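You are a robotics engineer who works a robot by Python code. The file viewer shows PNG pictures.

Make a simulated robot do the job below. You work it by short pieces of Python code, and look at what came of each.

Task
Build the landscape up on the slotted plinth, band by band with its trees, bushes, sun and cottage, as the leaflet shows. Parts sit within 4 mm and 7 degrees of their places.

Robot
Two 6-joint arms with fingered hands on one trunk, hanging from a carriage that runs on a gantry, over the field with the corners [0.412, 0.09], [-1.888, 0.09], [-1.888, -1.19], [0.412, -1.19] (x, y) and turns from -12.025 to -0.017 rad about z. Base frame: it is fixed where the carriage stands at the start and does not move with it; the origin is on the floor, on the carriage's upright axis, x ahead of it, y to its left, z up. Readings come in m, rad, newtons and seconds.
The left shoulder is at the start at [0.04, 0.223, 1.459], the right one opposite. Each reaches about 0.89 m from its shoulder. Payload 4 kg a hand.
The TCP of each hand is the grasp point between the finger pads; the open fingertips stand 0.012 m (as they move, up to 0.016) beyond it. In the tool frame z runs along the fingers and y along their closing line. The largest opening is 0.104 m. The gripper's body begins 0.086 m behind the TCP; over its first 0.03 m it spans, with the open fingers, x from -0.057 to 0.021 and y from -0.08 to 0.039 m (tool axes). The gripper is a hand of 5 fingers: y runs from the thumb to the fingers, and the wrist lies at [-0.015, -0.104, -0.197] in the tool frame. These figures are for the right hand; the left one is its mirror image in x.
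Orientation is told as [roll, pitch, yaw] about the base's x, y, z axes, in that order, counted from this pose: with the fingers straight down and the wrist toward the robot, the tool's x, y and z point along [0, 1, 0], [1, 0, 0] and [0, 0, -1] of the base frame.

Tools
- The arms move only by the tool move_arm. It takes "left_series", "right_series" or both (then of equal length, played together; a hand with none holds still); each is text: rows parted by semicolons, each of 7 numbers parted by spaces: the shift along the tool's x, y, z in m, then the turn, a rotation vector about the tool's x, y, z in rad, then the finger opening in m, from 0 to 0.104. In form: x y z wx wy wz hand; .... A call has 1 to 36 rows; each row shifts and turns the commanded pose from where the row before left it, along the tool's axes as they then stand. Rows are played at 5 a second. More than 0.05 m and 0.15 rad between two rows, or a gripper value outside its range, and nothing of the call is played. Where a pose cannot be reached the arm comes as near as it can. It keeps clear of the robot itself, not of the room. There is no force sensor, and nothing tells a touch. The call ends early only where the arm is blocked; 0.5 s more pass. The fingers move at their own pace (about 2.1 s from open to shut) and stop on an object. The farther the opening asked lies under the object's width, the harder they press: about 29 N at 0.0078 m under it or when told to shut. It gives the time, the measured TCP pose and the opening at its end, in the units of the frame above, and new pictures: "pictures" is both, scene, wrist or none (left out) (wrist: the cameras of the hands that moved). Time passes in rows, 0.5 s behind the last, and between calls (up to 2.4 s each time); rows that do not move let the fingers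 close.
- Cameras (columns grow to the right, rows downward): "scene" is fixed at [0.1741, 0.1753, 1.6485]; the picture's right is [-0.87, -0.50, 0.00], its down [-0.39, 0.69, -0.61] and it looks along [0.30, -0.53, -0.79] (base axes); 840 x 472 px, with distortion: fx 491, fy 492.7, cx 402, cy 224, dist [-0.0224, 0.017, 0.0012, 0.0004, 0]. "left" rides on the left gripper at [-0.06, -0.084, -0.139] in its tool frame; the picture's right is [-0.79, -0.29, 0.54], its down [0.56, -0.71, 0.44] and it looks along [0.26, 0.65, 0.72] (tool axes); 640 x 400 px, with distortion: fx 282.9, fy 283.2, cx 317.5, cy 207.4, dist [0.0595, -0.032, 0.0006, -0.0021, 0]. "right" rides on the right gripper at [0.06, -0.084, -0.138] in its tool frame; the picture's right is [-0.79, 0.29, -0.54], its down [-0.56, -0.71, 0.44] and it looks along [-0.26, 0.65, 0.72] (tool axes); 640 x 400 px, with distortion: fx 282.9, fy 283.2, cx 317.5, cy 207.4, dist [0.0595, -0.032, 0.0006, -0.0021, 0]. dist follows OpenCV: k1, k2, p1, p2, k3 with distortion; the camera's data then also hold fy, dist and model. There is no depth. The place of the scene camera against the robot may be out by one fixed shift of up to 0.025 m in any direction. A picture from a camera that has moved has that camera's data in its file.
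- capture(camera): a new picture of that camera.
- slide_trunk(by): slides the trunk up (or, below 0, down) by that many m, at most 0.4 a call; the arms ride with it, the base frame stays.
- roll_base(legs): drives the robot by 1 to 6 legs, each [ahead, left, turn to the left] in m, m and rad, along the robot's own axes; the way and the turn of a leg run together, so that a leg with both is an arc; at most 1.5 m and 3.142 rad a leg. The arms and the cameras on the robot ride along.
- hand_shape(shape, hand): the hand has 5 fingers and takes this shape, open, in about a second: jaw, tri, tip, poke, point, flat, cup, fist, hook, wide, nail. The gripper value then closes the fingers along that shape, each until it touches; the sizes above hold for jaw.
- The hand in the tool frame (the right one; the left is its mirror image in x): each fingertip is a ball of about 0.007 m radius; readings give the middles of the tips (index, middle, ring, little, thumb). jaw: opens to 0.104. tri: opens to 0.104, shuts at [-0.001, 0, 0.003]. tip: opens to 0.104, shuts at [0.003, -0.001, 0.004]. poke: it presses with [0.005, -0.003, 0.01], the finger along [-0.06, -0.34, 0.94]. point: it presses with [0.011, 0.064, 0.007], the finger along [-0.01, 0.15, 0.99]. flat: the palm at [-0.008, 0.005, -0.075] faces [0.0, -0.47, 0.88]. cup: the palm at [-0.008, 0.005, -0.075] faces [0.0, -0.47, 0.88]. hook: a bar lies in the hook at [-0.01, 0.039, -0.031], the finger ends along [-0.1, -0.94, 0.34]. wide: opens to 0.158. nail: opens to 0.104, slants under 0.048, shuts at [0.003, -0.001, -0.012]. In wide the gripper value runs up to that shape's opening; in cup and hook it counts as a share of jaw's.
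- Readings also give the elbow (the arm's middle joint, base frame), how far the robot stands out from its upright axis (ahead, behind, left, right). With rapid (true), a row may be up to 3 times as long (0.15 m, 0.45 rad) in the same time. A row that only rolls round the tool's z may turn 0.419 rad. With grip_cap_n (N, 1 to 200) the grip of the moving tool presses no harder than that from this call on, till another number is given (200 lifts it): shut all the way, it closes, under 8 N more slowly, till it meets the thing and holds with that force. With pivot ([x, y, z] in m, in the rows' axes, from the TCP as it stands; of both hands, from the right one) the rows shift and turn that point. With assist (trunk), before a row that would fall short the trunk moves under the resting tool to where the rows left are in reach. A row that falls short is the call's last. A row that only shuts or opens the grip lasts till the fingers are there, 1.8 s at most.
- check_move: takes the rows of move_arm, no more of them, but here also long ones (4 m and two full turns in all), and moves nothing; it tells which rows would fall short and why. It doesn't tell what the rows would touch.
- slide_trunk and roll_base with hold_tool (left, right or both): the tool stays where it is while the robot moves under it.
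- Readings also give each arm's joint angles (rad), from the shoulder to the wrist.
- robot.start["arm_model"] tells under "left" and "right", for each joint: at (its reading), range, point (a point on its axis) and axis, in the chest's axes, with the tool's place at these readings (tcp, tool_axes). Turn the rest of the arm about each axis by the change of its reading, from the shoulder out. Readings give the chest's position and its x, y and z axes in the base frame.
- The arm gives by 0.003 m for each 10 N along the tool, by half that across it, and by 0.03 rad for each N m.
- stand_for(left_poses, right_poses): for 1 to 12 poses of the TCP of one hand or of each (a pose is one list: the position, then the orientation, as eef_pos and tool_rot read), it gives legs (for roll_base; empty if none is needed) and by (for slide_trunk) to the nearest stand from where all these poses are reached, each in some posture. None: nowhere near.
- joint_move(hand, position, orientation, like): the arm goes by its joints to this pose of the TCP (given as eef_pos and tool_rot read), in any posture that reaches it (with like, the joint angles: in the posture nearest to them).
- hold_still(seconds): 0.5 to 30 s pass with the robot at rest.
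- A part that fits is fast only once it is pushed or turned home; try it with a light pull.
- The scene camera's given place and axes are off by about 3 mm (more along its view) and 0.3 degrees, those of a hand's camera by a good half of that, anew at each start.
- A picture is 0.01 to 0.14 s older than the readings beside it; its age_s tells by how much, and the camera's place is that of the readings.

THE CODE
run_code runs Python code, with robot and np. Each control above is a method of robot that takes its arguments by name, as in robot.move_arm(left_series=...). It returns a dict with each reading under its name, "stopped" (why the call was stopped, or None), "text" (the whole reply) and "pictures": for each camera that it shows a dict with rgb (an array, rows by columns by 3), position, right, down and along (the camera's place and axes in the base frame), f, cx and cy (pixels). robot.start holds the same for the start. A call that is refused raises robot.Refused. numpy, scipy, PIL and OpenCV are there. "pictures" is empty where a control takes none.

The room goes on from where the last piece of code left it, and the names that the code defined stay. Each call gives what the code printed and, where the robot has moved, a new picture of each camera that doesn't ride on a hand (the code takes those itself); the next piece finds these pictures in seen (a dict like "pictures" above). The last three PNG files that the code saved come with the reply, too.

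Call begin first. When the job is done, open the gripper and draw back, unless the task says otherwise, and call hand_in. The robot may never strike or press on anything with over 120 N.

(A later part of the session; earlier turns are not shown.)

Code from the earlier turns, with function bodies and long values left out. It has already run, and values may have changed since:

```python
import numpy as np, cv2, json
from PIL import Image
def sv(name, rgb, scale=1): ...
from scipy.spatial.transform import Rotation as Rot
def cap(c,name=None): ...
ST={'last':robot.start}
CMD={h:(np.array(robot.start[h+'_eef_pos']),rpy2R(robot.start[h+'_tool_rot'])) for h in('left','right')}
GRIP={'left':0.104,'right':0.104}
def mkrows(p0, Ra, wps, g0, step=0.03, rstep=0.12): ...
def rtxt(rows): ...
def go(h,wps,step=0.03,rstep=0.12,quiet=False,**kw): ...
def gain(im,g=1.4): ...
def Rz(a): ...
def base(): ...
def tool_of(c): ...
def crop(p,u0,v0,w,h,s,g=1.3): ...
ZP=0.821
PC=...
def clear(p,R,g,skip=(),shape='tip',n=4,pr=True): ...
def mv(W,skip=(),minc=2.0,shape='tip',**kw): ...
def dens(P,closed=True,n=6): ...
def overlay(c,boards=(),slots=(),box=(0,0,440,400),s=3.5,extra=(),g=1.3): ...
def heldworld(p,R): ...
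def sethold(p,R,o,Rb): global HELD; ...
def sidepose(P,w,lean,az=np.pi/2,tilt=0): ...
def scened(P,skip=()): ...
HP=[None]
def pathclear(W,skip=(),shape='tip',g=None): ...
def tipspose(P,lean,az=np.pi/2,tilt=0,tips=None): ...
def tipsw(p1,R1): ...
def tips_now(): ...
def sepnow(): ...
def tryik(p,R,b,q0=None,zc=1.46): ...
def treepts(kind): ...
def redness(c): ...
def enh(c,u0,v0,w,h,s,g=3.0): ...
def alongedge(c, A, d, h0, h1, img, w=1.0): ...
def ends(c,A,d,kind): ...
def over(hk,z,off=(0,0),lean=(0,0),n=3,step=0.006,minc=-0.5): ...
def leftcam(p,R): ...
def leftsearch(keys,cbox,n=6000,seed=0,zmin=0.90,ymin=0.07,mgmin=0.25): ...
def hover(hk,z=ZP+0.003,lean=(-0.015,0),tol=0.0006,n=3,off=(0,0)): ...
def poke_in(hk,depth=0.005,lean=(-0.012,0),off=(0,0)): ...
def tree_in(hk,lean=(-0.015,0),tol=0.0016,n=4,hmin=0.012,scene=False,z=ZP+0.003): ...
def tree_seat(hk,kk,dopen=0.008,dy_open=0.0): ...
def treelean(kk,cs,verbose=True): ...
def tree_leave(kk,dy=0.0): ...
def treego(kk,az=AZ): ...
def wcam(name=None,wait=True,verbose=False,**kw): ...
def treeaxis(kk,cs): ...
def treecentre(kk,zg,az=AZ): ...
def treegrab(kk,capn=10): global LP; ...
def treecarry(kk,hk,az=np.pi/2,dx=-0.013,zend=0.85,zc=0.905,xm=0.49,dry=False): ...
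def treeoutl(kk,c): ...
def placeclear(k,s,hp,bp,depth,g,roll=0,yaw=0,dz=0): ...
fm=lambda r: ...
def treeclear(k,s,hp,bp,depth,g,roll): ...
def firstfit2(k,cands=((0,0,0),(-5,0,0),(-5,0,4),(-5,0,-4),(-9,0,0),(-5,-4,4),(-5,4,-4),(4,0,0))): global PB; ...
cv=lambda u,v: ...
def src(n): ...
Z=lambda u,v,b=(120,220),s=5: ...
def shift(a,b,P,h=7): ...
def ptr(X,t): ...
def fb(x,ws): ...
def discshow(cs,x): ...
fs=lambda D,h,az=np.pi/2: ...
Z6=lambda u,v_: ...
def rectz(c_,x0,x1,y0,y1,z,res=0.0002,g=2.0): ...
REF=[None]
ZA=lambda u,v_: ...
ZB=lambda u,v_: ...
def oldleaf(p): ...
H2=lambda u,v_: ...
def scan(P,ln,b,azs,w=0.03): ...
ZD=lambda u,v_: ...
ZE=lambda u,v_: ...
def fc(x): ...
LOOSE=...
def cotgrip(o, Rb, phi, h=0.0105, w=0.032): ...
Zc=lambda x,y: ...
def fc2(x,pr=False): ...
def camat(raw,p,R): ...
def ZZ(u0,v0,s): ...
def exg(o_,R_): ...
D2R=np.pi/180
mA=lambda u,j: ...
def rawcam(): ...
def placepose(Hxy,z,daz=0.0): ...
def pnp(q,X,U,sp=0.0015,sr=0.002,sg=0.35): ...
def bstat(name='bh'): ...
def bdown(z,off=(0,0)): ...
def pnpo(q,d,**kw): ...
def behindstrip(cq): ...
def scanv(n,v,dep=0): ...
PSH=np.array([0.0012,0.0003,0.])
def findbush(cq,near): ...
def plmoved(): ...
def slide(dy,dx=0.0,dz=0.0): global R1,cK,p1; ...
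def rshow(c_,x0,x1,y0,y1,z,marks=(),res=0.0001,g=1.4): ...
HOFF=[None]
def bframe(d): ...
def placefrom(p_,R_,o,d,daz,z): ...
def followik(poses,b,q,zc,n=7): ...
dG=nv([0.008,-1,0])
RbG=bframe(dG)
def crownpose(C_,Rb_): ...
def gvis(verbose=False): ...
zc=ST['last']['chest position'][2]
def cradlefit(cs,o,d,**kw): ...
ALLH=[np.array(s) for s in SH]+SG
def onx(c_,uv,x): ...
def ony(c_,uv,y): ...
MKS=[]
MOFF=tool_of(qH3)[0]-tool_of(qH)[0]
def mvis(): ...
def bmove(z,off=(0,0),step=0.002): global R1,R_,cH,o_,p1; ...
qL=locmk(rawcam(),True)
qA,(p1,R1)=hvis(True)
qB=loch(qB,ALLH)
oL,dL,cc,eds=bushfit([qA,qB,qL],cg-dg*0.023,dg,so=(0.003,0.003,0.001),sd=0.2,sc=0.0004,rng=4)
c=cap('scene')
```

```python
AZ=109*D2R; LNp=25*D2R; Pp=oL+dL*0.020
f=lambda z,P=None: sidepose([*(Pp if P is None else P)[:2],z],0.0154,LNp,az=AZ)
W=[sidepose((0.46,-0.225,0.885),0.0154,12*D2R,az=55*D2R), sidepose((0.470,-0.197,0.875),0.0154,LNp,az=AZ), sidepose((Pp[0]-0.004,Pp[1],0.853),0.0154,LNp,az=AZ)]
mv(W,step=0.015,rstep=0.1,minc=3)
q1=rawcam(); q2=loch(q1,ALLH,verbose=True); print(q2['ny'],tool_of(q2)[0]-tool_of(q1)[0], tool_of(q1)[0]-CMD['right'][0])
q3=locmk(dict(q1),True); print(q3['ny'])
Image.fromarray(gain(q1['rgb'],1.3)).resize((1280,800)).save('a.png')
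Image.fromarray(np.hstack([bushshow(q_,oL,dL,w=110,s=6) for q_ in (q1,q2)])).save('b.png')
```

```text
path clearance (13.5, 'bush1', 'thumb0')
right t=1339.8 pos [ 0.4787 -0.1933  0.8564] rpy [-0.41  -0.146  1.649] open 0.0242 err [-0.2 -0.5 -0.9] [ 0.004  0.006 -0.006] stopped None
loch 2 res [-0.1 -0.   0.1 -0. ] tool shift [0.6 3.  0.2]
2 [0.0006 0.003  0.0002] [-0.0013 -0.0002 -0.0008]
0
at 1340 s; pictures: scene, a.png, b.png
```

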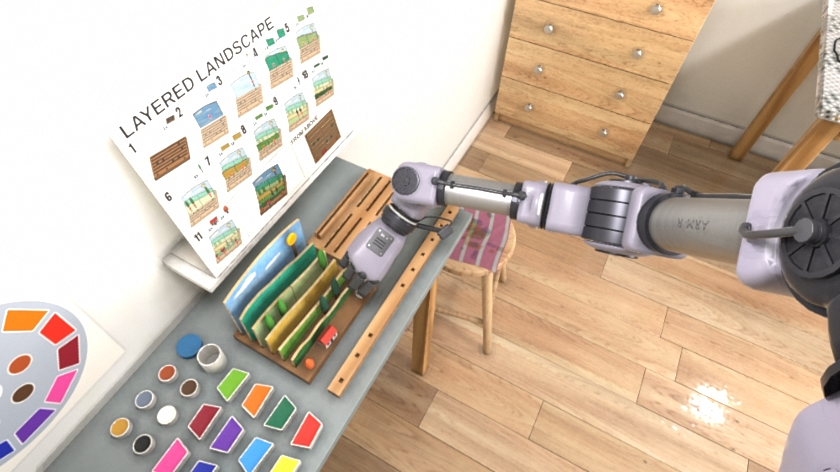

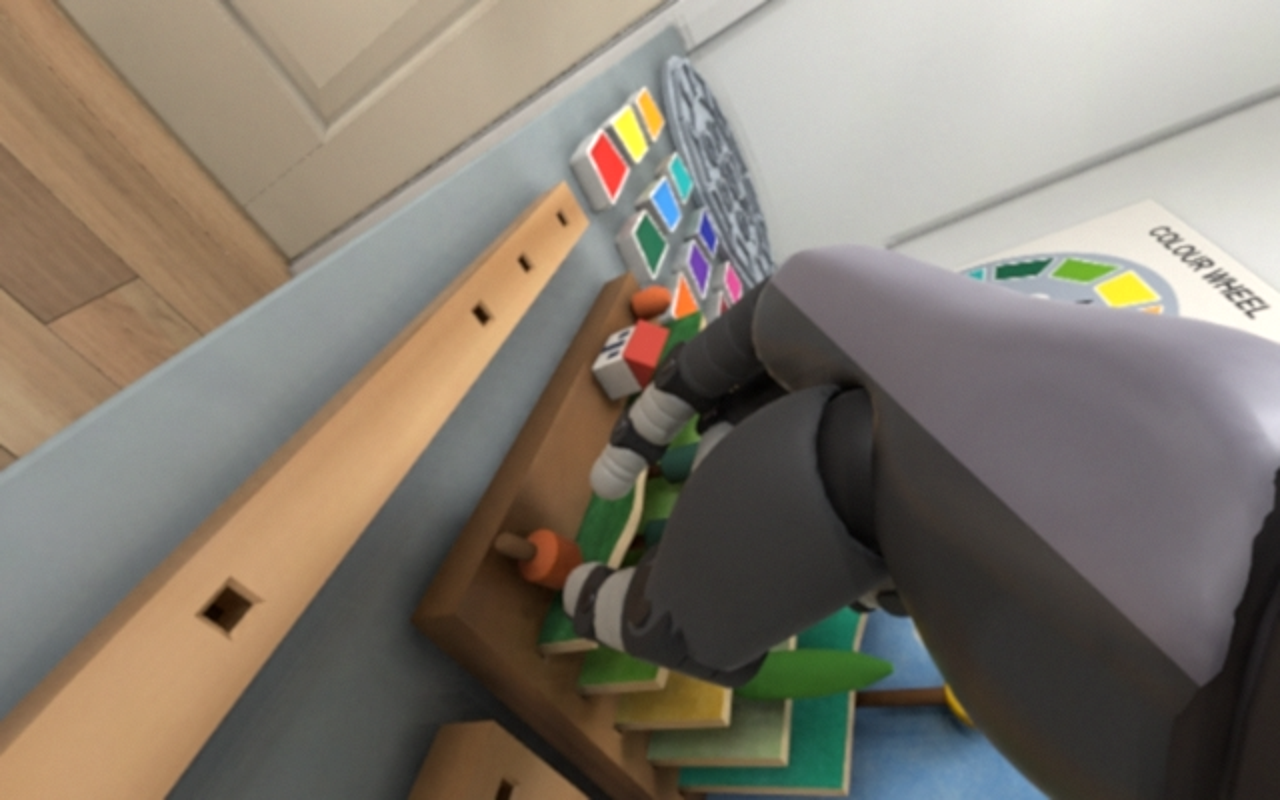

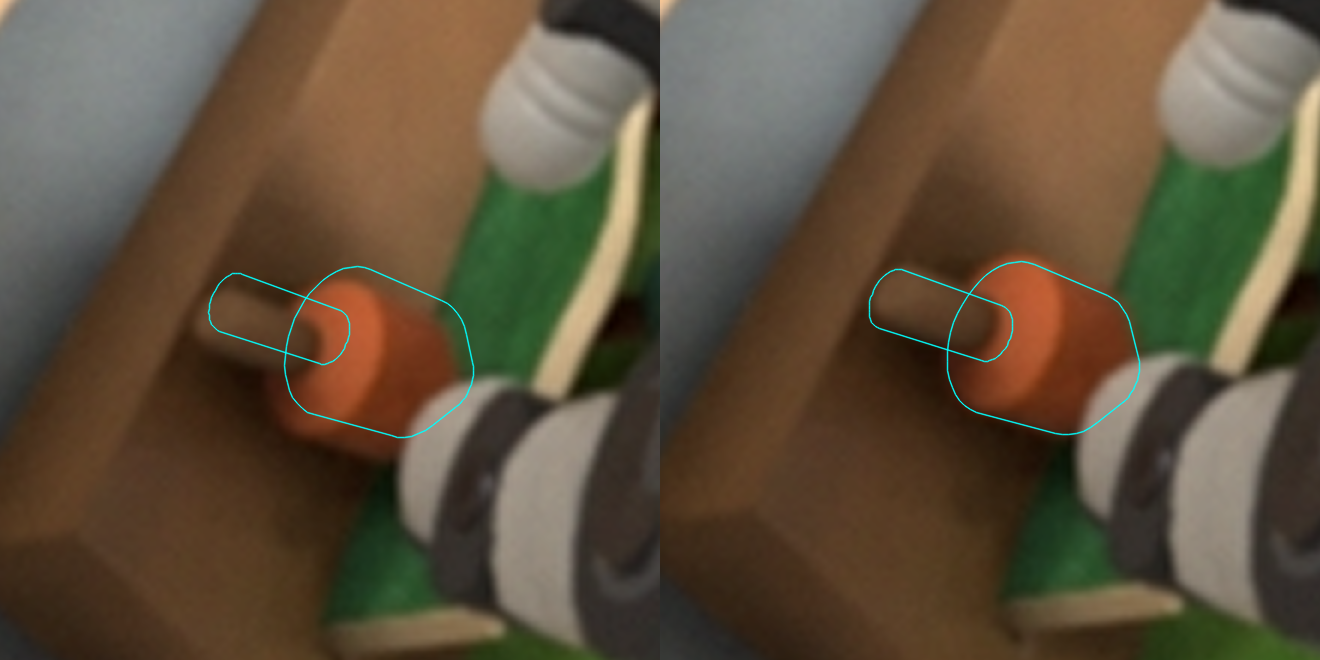

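```python
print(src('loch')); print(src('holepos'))
MKS_hover=list(MKS); MOFF_hover=np.array(MOFF); print(MOFF,[m[0] for m in MKS])
q2b=loch(q2,ALLH,verbose=True)
print(ALLH)
ex_=[np.array([[h[0]+a,h[1]+b,h[2]] for a,b in ((-.0033,-.0033),(.0033,-.0033),(.0033,.0033),(-.0033,.0033))]) for h in ALLH]
pl=dens(np.array([[0.4647,-0.2225,ZP],[0.4647,-0.0025,ZP],[0.633,-0.0025,ZP],[0.633,-0.2225,ZP]])+PSH,n=20)
sv('a.png',overlay(q2b,box=(60,70,340,330),s=3.5,extra=ex_+[pl]))
```

```text
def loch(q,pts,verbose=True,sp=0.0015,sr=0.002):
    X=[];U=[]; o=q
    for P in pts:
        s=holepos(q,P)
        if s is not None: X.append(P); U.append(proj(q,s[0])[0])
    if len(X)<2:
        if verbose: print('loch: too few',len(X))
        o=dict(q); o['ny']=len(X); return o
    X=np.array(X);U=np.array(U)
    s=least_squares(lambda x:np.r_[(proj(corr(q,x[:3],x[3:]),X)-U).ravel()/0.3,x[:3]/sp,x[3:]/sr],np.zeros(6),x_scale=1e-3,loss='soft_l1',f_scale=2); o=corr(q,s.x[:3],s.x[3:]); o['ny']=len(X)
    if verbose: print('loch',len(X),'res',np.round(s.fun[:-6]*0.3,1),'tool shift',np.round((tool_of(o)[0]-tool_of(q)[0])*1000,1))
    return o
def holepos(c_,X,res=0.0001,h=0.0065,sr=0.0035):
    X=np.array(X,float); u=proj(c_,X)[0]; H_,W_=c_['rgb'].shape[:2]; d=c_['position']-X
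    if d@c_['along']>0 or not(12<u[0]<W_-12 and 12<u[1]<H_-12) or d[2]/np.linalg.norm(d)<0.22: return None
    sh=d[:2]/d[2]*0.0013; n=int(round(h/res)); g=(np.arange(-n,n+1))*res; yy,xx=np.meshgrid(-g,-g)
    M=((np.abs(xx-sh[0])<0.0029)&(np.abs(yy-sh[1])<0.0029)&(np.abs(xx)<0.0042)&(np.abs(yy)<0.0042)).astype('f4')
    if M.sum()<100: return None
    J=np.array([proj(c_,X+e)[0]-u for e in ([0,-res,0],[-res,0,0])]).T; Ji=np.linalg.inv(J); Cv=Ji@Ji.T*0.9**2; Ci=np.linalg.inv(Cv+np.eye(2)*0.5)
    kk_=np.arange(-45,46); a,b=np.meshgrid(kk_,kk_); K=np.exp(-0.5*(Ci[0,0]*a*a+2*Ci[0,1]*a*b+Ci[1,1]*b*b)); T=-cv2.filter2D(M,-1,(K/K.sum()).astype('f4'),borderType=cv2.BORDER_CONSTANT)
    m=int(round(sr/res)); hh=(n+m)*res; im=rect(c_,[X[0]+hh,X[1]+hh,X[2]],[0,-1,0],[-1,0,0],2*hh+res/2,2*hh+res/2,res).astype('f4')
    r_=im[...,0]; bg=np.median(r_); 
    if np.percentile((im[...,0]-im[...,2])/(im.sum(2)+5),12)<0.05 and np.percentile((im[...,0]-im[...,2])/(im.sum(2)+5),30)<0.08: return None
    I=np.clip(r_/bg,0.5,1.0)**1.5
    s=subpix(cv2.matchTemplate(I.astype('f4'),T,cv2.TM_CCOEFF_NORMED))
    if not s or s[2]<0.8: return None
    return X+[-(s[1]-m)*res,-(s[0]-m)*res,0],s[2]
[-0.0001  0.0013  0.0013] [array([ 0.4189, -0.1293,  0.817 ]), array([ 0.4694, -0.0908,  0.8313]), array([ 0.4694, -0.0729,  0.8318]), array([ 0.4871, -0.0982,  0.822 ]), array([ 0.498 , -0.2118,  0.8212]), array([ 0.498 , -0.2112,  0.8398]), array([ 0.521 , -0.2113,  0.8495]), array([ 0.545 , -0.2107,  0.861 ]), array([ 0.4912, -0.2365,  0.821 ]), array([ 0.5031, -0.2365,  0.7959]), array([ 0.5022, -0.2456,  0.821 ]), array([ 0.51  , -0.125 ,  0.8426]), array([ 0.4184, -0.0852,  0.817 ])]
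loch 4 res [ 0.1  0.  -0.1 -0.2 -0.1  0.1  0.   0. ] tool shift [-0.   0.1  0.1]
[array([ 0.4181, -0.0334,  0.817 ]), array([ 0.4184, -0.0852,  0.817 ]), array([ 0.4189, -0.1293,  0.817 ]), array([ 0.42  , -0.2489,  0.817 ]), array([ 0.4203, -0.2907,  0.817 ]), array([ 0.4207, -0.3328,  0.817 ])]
at 1340 s; pictures: a.png
```

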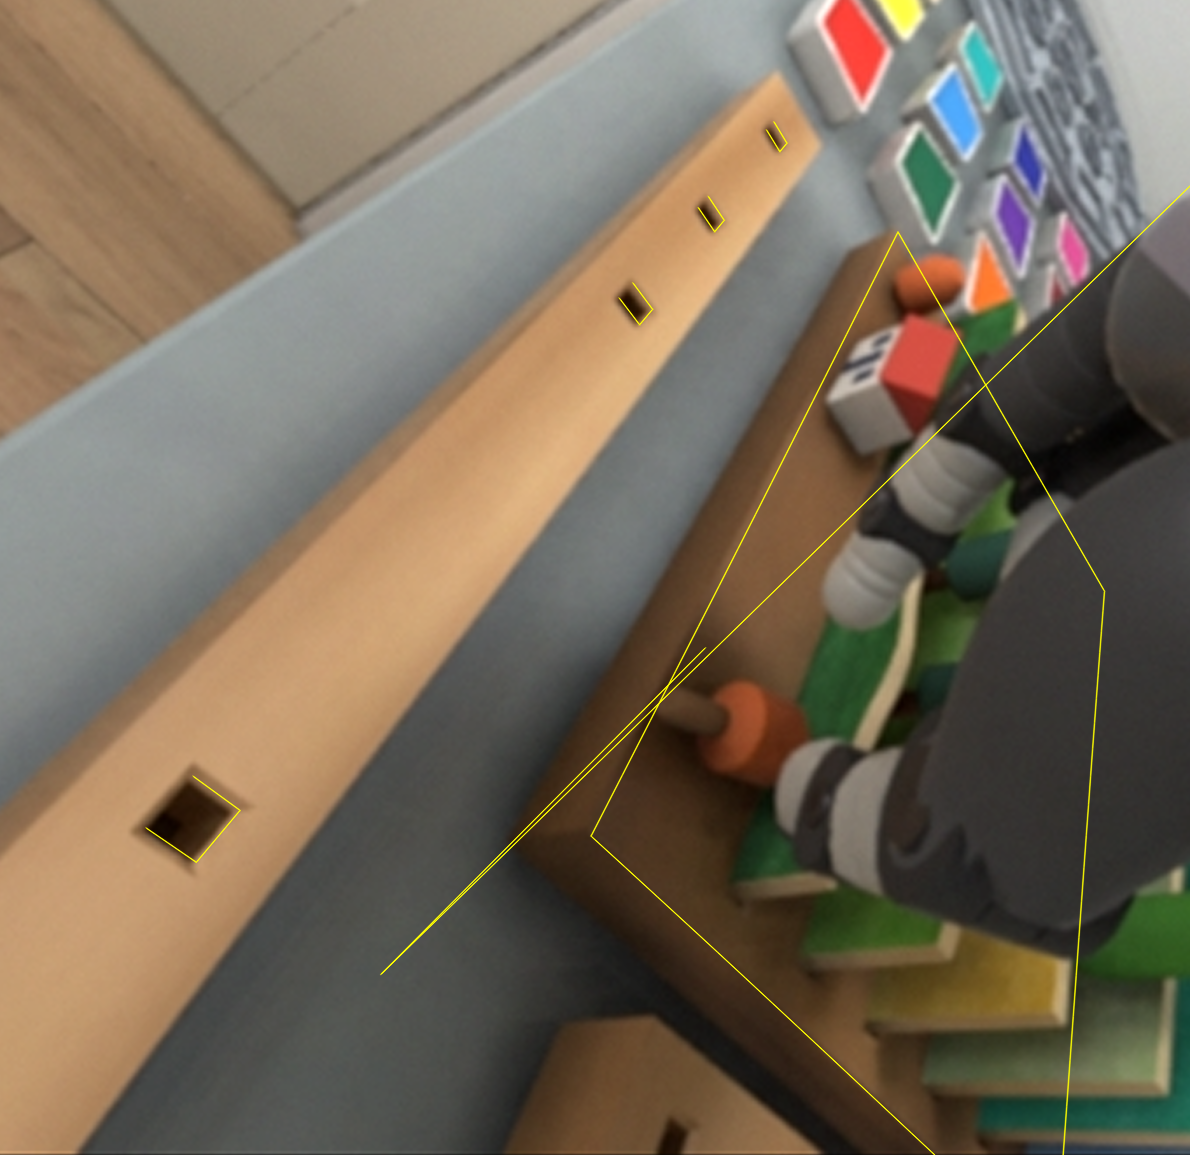

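```python
HOFF[0]=tool_of(q2b)[0]-tool_of(q1)[0]; CMD['right']=tool_of(q2b)
oL2,dL2,_,_=bushfit([qA,qB,qL,q2b],oL,dL,sd=0.03,masks=[None,None,None,tipmask(q2b)])
print('crown',oL2+dL2*0.0215,np.degrees(np.arctan2(dL2[1],dL2[0])))
oL,dL=oL2,dL2; LOOSE['bush1']=(oL,dL); Pp=oL+dL*0.020
go('right',[(None,None,0.0205,2)],quiet=True)
T=tips_now(); print(T[[0,4]],sepnow())
ft=lambda z:tipspose([Pp[0],Pp[1],z],LNp,az=AZ,tips=T)
print(clear(*ft(0.829),0.0205,skip=['plinth'],pr=False)[:3])
mv([ft(0.842)],step=0.006,minc=1.5,quiet=True)
cH,p1,R1=hservo(*ft(0.836)); print(tipsw(p1,R1),Pp)
sv('a.png',bushshow(cH,oL,dL,w=120,s=7))
```

```text
bushfit o [ 0.4628 -0.201   0.8273] d [0.9128 0.4056 0.0471] cam [ 0.1 -0.2 -0.6 -0.2  0.  -0.3 -0.4 -0.1  0.2 -0.   0.4  0. ] n [(52, 0), (47, 0), (36, 0), (28, 1)] rms [0.62, 0.43, 0.25, 0.68]
crown [ 0.4825 -0.1922  0.8283] 23.95768887720479
[[ 0.0069  0.0168  0.0047]
 [ 0.0001 -0.0182  0.0033]] 0.03568192819901975
[(2.7, 'bush1', 'index0'), (3.1, 'dgR', 'thumb0'), (12.5, 'd1', 'little1')]
path clearance (4.4, 'dgR', 'thumb0')
 servo err [-0.2 -0.5  2. ] marks 4
 servo err [ 0.8 -0.1 -0.3] marks 4
 servo err [-0.4 -0.1 -0.1] marks 4
[[ 0.4749 -0.1761  0.836 ]
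 [ 0.4867 -0.2108  0.8366]] [ 0.4811 -0.1928  0.8282]
at 1346 s; pictures: scene, a.png
```

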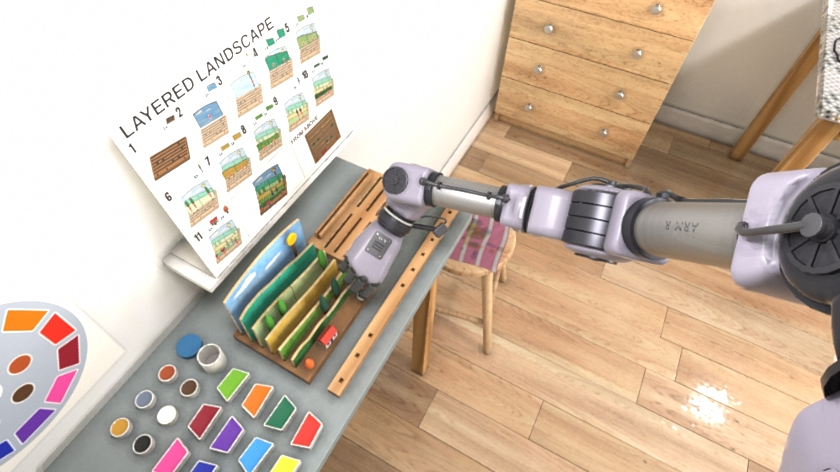

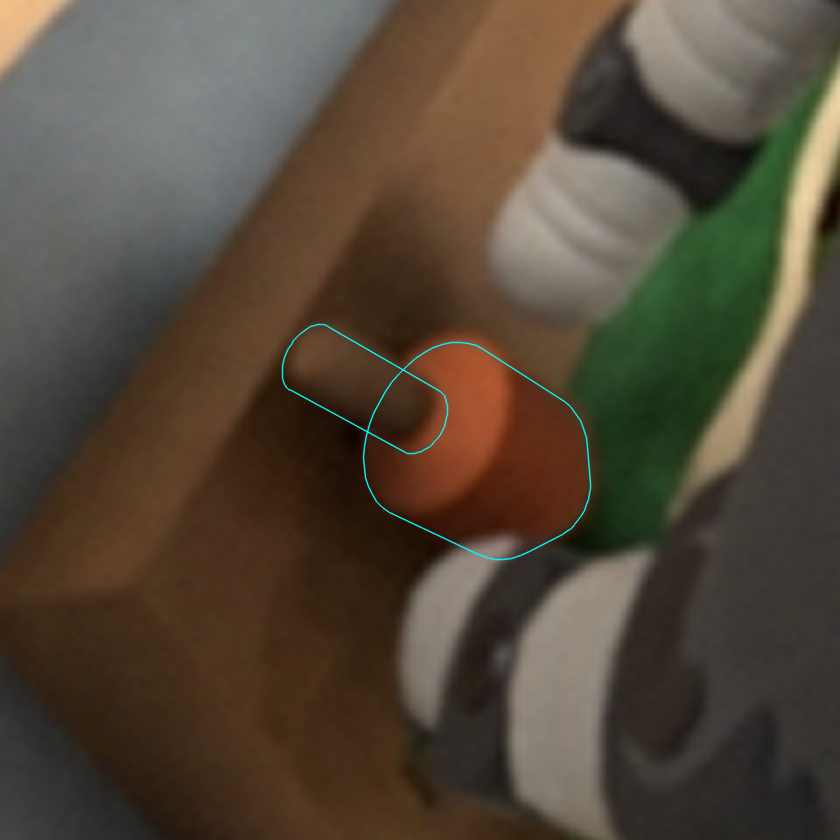

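```python
def stepto(z,P=None,lean=None,az=None,loc=None,tilt=0):
    global cH,p1,R1
    P=Pp if P is None else P
    p,R=tipspose([P[0],P[1],z],LNp if lean is None else lean,az=AZ if az is None else az,tilt=tilt,tips=T)
    CMD['right']=(p1,R1)
    if np.linalg.norm(Rot.from_matrix(R@R1.T).as_rotvec())<0.02: p=p+(R-R1)@((T[0]+T[4])/2); R=R1
    t0=tips_now(); go('right',[(p,R,None,3)],step=0.002,quiet=True); cH,(p1,R1)=(loc or hvis)()
    print('z',z,'lag',np.round((p1-p)*1000,1),'tips',np.round(tipsw(p1,R1),4).tolist(),'defl',np.round((tips_now()-t0)[[0,4]]*1000,1).tolist(),'n',cH['ny'])
for z in (0.8325,0.8305,0.8292): stepto(z)
sv('a.png',bushshow(cH,oL,dL,w=120,s=7))
```

```text
z 0.8325 lag [0.8 0.6 0.6] tips [[0.4761, -0.1754, 0.8331], [0.4878, -0.2101, 0.8338]] defl [[0.0, 0.0, 0.0], [0.0, 0.0, 0.0]] n 4
z 0.8305 lag [-0.2  0.  -0.6] tips [[0.475, -0.176, 0.83], [0.4866, -0.2086, 0.8307]] defl [[0.0, 0.0, 0.0], [-0.1, 2.1, 0.3]] n 4
z 0.8292 lag [ 0.3 -0.9  0.2] tips [[0.4755, -0.1769, 0.8294], [0.4872, -0.2095, 0.8302]] defl [[0.0, 0.0, 0.0], [0.0, 0.0, 0.0]] n 4
at 1350 s; pictures: scene, a.png
```

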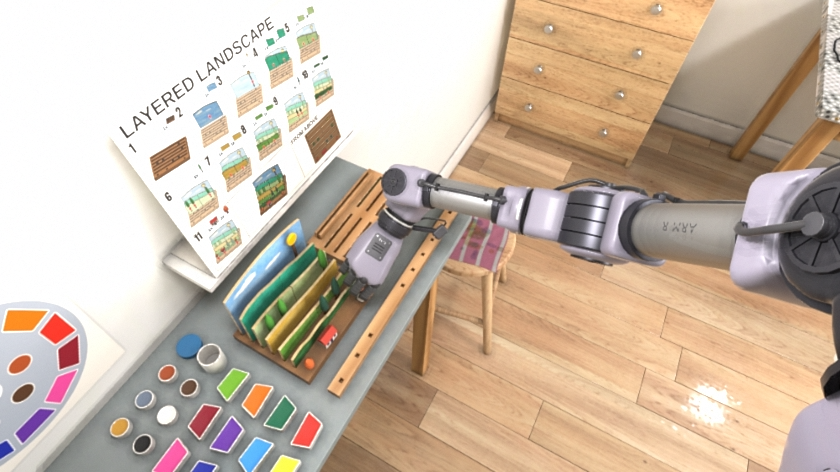

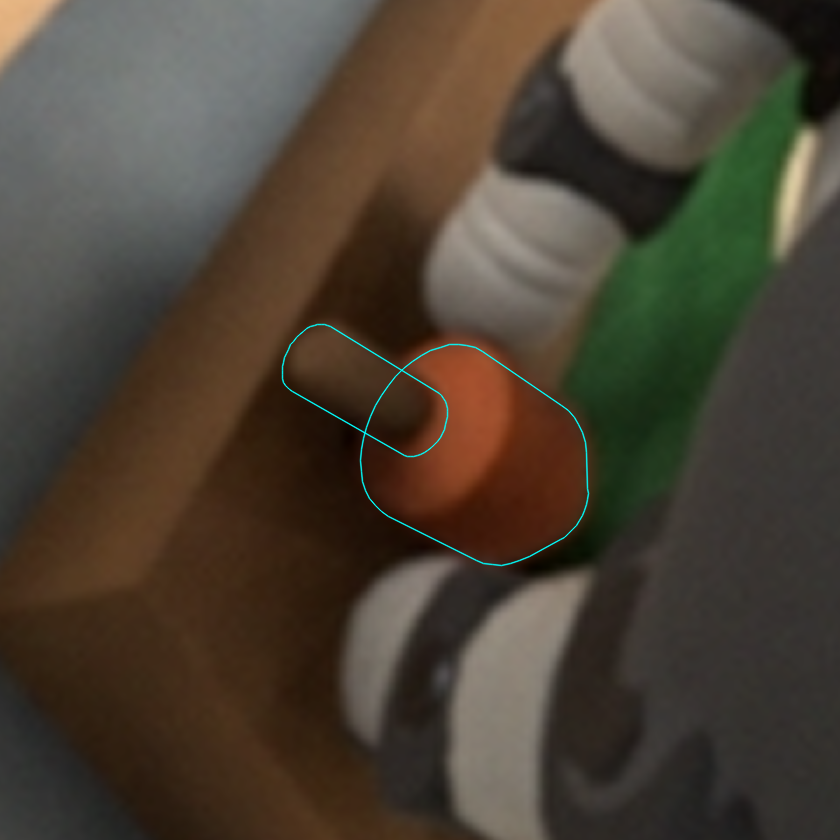

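```python
T=tips_now(); print(T[[0,4]],sepnow(),ST['last']['right_opening'])
stepto(0.8284)
sv('b.png',bushshow(cH,oL,dL,w=120,s=7))
```

```text
[[ 0.0069  0.0168  0.0047]
 [-0.0003 -0.017   0.0028]] 0.03461054752528483 0.0208
z 0.8284 lag [-0.  -0.8  1.8] tips [[0.4755, -0.1773, 0.83], [0.4863, -0.2099, 0.83]] defl [[0.0, 0.0, 0.0], [0.5, 0.2, 0.1]] n 4
at 1351 s; pictures: scene, b.png
```

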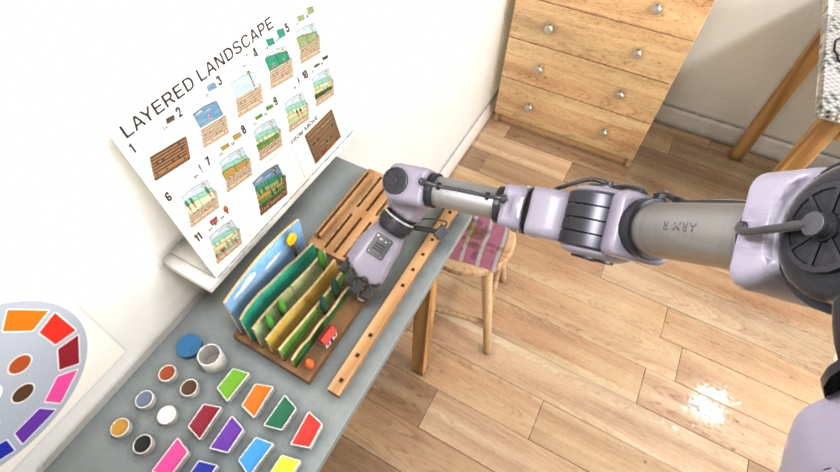

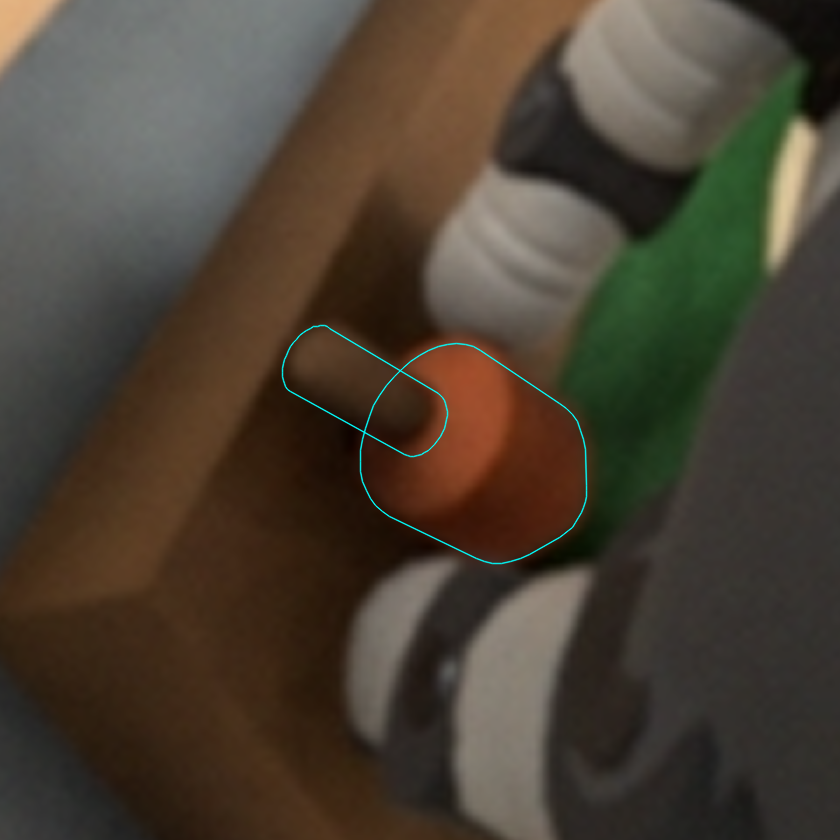

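```python
CMD['right']=(p1,R1); go('right',[(p1+[0,0,0.0025],R1,None,3)],quiet=True); cH,(p1,R1)=hvis(); print(tipsw(p1,R1),tips_now()[[0,4]])
T=tips_now(); stepto(0.8305,tilt=3*D2R)
stepto(0.8294,tilt=3*D2R)
sv('a.png',bushshow(cH,oL,dL,w=120,s=7))
```

```text
[[ 0.4759 -0.1771  0.8309]
 [ 0.4871 -0.2132  0.83  ]] [[ 0.0069  0.0168  0.0047]
 [ 0.0006 -0.0204  0.0031]]
z 0.8305 lag [-0.7  1.  -0.8] tips [[0.4743, -0.174, 0.8287], [0.4865, -0.2082, 0.8309]] defl [[0.0, 0.0, 0.0], [-0.2, 1.4, -0.1]] n 4
z 0.8294 lag [-0.2  0.3 -0.1] tips [[0.4748, -0.1747, 0.8283], [0.4869, -0.209, 0.8306]] defl [[0.0, 0.0, 0.0], [0.0, 0.0, 0.0]] n 4
at 1356 s; pictures: scene, a.png
```

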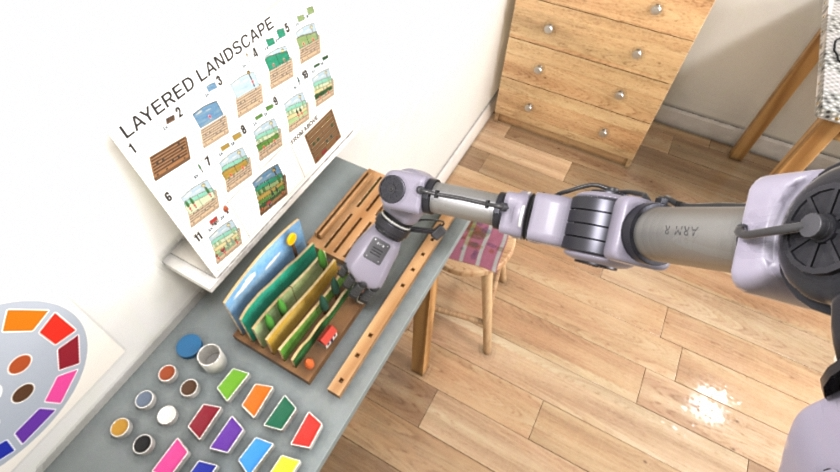

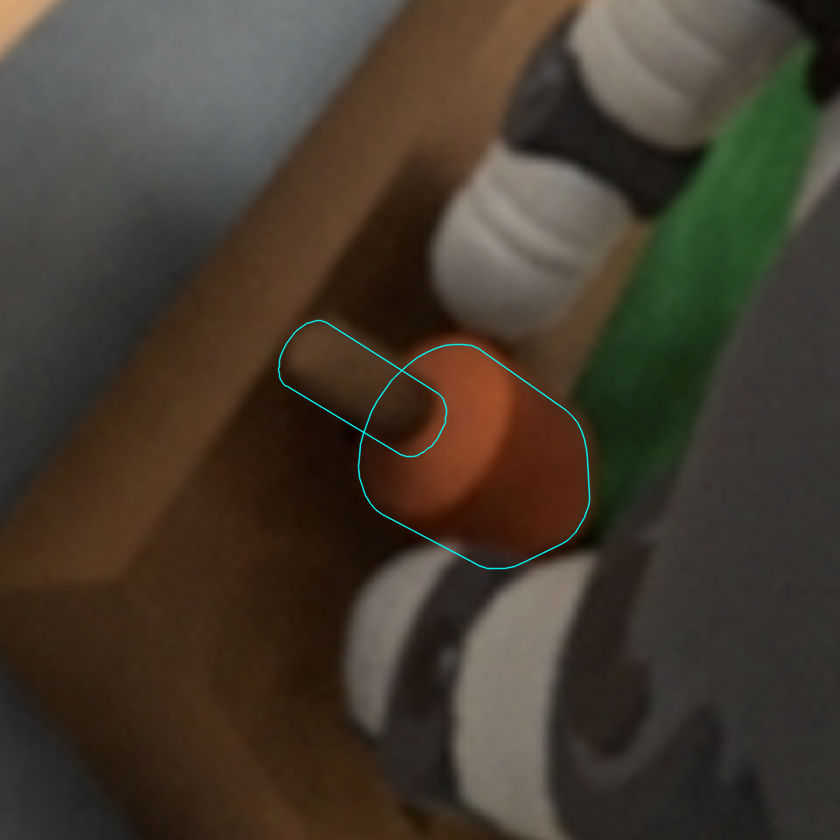

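```python
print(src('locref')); print(dG,RbG,REF[0]['pos'],[f_[0] for f_ in REF[0]['F']])
CMD['right']=(p1,R1)
Rb0=bframe(dL); sethold(p1,R1,oL,Rb0)
def bpose(Cc,head,pitch=0): 
    d=np.array([np.cos(head)*np.cos(pitch),np.sin(head)*np.cos(pitch),np.sin(pitch)]); return crownpose(Cc,bframe(d))
Cc0=oL+dL*0.0215
Wc=[(p1+[-0.001,0,0.008],R1),(p1+[-0.006,-0.002,0.028],R1),bpose((0.468,-0.235,0.868),-15*D2R),bpose((0.49,-0.295,0.858),-65*D2R),bpose((0.519,-0.315,0.838),-90*D2R)]
print(pathclear(Wc[1:],skip=['bush1'],g=0.015))
print(followik([(p1,R1)]+Wc+[bpose((0.519,-0.315,0.8287),-90*D2R)],base(),np.array(ST['last']['right_joint angles']),1.4016))
rows,_,_,_=mkrows(p1,R1,Wc,0.0205,0.05,0.15); print(len(rows),robot.check_move(right_series=rtxt(rows))['text'])
print(clear(*bpose((0.519,-0.315,0.8287),-90*D2R),0.022,skip=['bush1'],pr=False)[:4])
```

```text
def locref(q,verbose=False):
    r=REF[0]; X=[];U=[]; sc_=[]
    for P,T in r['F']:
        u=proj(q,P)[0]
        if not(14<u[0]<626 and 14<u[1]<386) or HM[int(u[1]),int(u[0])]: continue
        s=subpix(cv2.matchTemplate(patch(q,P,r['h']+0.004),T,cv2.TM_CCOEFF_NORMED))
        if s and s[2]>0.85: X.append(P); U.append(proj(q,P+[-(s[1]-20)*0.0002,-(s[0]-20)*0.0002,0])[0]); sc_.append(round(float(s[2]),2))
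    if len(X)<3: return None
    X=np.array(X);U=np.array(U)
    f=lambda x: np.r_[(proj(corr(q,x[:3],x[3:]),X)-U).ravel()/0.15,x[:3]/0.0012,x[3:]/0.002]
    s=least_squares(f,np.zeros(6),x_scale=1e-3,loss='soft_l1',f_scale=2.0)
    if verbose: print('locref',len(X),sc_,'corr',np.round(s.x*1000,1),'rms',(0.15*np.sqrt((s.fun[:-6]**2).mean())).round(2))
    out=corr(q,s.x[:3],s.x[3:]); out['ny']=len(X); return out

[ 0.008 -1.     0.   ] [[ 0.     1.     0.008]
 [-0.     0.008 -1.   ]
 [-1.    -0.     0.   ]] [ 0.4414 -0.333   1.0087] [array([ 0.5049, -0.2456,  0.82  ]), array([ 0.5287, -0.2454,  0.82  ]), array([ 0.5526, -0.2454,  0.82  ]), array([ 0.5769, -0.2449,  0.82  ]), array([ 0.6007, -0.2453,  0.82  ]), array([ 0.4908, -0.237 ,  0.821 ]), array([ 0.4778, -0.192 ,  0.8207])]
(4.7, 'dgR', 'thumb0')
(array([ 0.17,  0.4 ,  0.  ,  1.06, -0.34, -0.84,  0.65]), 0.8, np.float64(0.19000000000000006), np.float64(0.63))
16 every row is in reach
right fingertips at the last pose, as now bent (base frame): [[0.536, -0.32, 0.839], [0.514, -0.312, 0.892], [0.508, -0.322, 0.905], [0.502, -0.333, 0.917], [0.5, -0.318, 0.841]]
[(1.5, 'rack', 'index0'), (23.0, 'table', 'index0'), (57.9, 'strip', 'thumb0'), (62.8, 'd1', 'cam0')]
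at 1356 s; pictures: scene
```

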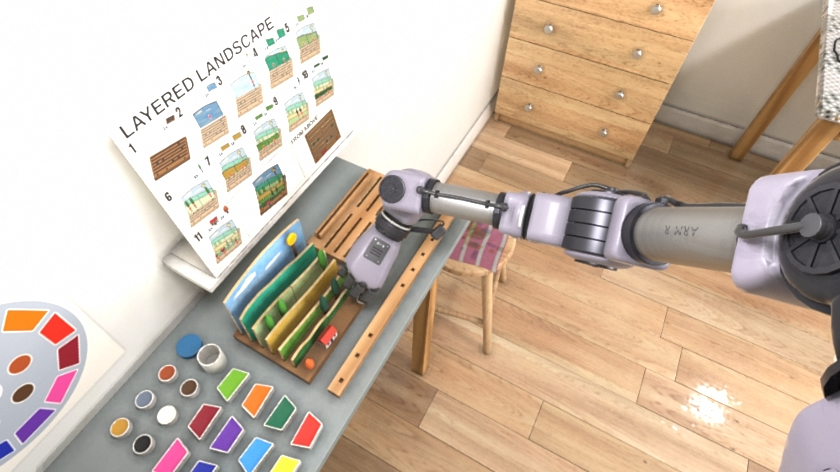

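```python
CMD['right']=(p1,R1)
r=go('right',[(p1+[0,0,0.0002],R1,0.0,1),(None,None,0.0,2)],quiet=True,grip_cap_n=2.5); print(r['time'],tips_now()[[0,4]],sepnow(),r['right_opening'])
cG,(p1,R1)=hvis(); print(ST['last']['time'],tipsw(p1,R1),sepnow()); oG,dG2,edG=bushlat(cG,oL,dL)
CMD['right']=(p1,R1); pG,RG=p1,R1
ims=[bushshow(cG,oG,dG2,edG,w=110,s=6)]
if 0.0245<sepnow()<0.031:
    sethold(p1,R1,oG,bframe(dG2))
    go('right',[(p1+[-0.0005,0,0.005],R1,None,2)],quiet=True); cH,(p1,R1)=hvis(); o_,R_=heldworld(p1,R1); o2,d2,ed2=bushlat(cH,o_,R_[:,2]); print(ST['last']['time'],sepnow(),tips_now()[[0,4]])
    ims.append(bushshow(cH,o2,d2,ed2,w=110,s=6))
sv('b.png',np.hstack(ims))
```

```text
1356.8 [[ 0.0062  0.0125  0.0042]
 [ 0.0007 -0.0144  0.0037]] 0.027461063344306244 0.0107
1357.3 [[ 0.4759 -0.179   0.829 ]
 [ 0.4859 -0.2045  0.8302]] 0.027461063344306244
bushlat [-0.5 -0.8] -10.5 n 16 6
bushlat [0.2 0.6] 4.4 n 22 0
1358.5 0.027461063344306244 [[ 0.0062  0.0125  0.0042]
 [ 0.0007 -0.0144  0.0037]]
at 1359 s; pictures: scene, b.png
```

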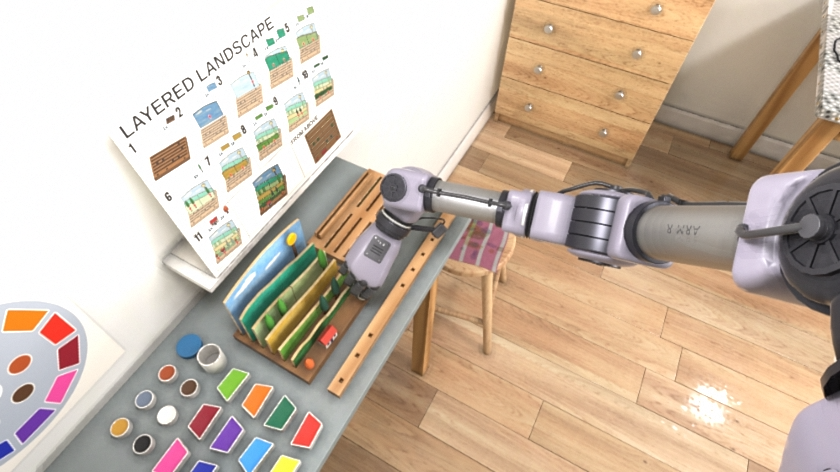

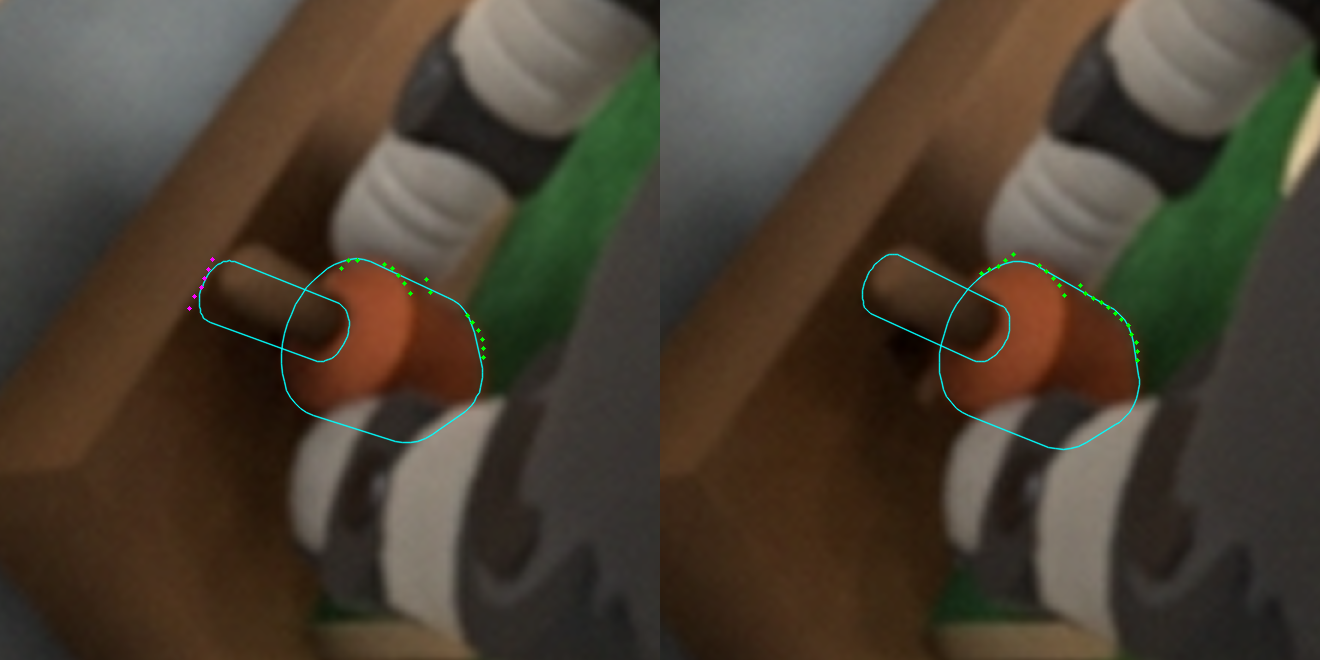

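```python
cG1=cH
dS=Rz(-2.5*D2R)@dL; oS=oL+dL*0.020-dS*0.020; sethold(pG,RG,oS,bframe(dS)); CMD['right']=(p1,R1)
Wc=[(p1+[-0.006,-0.002,0.023],R1),bpose((0.468,-0.235,0.868),-15*D2R),bpose((0.49,-0.295,0.858),-65*D2R),bpose((0.519,-0.315,0.838),-90*D2R)]
r=go('right',Wc,step=0.02,rstep=0.13,quiet=True); print(r['time'],sepnow(),tips_now()[[0,4]])
q1=rawcam(); q2=loch(q1,ALLH,verbose=True); q3=locref(q1,True); print(ST['last']['time'],sepnow())
p1,R1=tool_of(q1); o_,R_=heldworld(p1,R1); print(o_+R_[:,2]*0.0215)
Image.fromarray(gain(q1['rgb'],1.3)).resize((1280,800)).save('a.png')
sv('c.png',np.hstack([crop(c_,255,195,110,110,6,1.5) for c_ in (cG1,q1)]))
```

```text
1362.6 0.027230864841205467 [[ 0.0073  0.012   0.0047]
 [ 0.0007 -0.0144  0.0037]]
loch: too few 0
locref 5 [0.98, 0.97, 0.98, 0.99, 0.99] corr [-0.8  0.7 -0.6  0.2 -1.8 -2.4] rms 0.18
1363.1 0.027230864841205467
[ 0.5209 -0.3166  0.8389]
at 1363 s; pictures: scene, a.png, c.png
```

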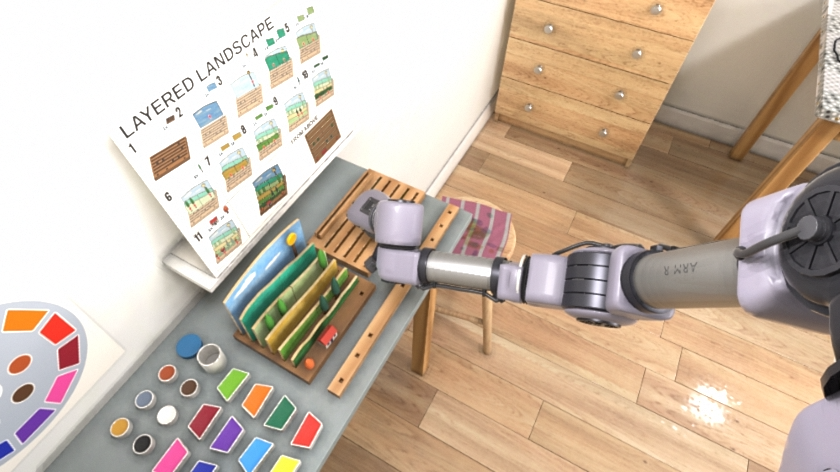

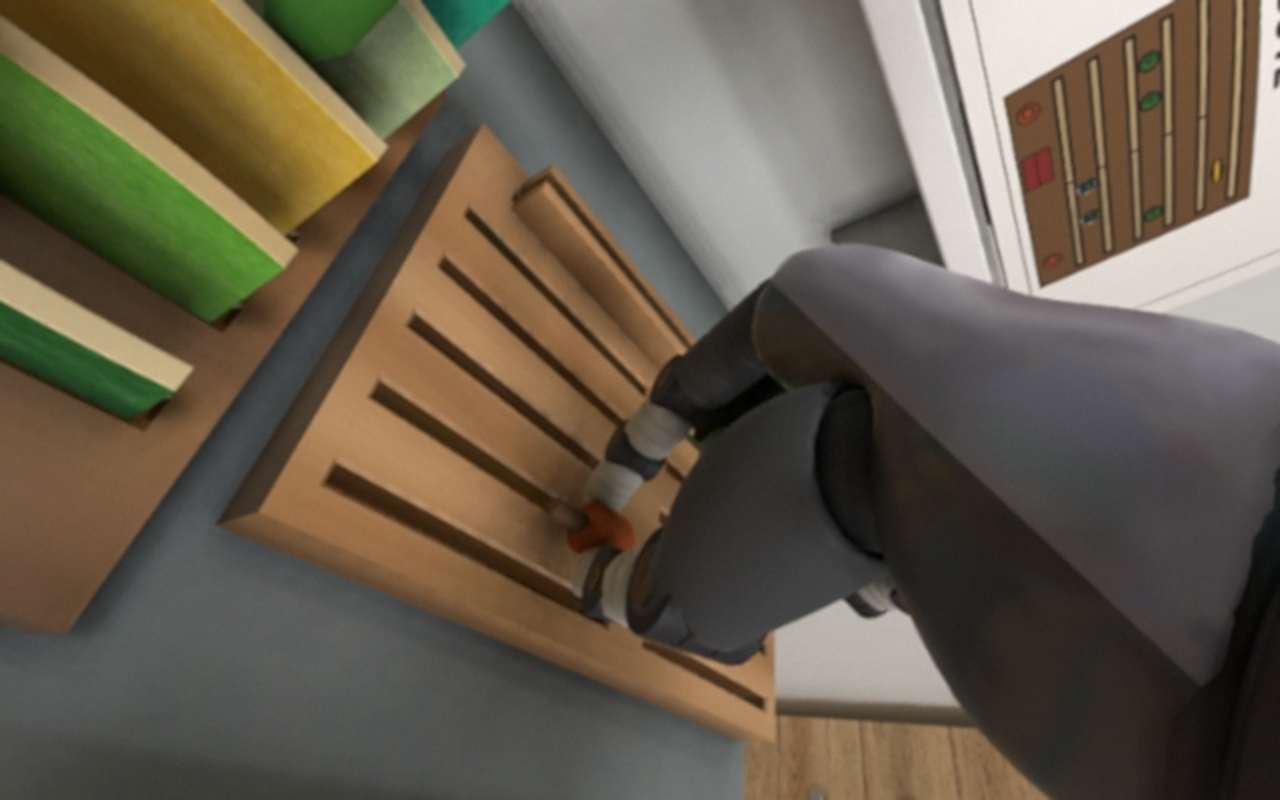

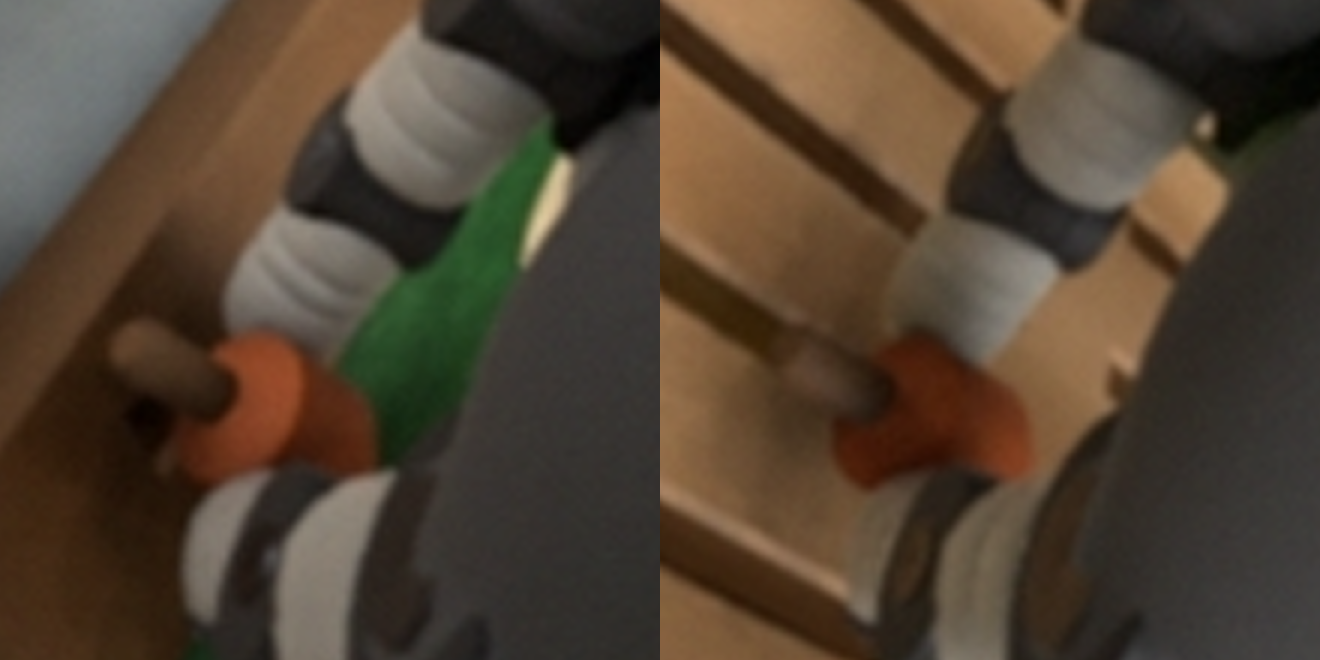

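```python
p1,R1=tool_of(q3); CMD['right']=(p1,R1); o_,R_=heldworld(p1,R1); Cn=o_+R_[:,2]*0.0215; print(Cn,R_[:,2])
def crownto(Cg,loc=gvis):
    global p1,R1,cH,o_,R_
    CMD['right']=(p1,R1); o_,R_=heldworld(p1,R1); e=np.array(Cg)-(o_+R_[:,2]*0.0215); tg=p1+e
    go('right',[(tg,R1,None,3)],step=0.003,quiet=True); cH,(p1,R1)=loc(); o_,R_=heldworld(p1,R1)
    print(ST['last']['time'],'crown',np.round(o_+R_[:,2]*0.0215,4),'lag',np.round((p1-tg)*1000,1),'tips',np.round(tipsw(p1,R1),4).tolist(),'sep',round(sepnow(),4),cH['ny'])
crownto([0.5185,-0.315,0.8315]); crownto([0.5185,-0.315,0.8288])
sv('b.png',bushshow(cH,o_,R_[:,2],w=110,s=7))
```

```text
[ 0.5198 -0.316   0.8383] [ 0.0045 -1.     -0.0031]
1364.6 crown [ 0.5184 -0.3158  0.831 ] lag [-0.1 -0.8 -0.5] tips [[0.5329, -0.3137, 0.8308], [0.5058, -0.3147, 0.833]] sep 0.0272 5
1366.0 crown [ 0.5179 -0.3151  0.8285] lag [-0.6 -0.1 -0.3] tips [[0.5324, -0.313, 0.8283], [0.5053, -0.314, 0.8305]] sep 0.0272 5
at 1366 s; pictures: scene, b.png
```

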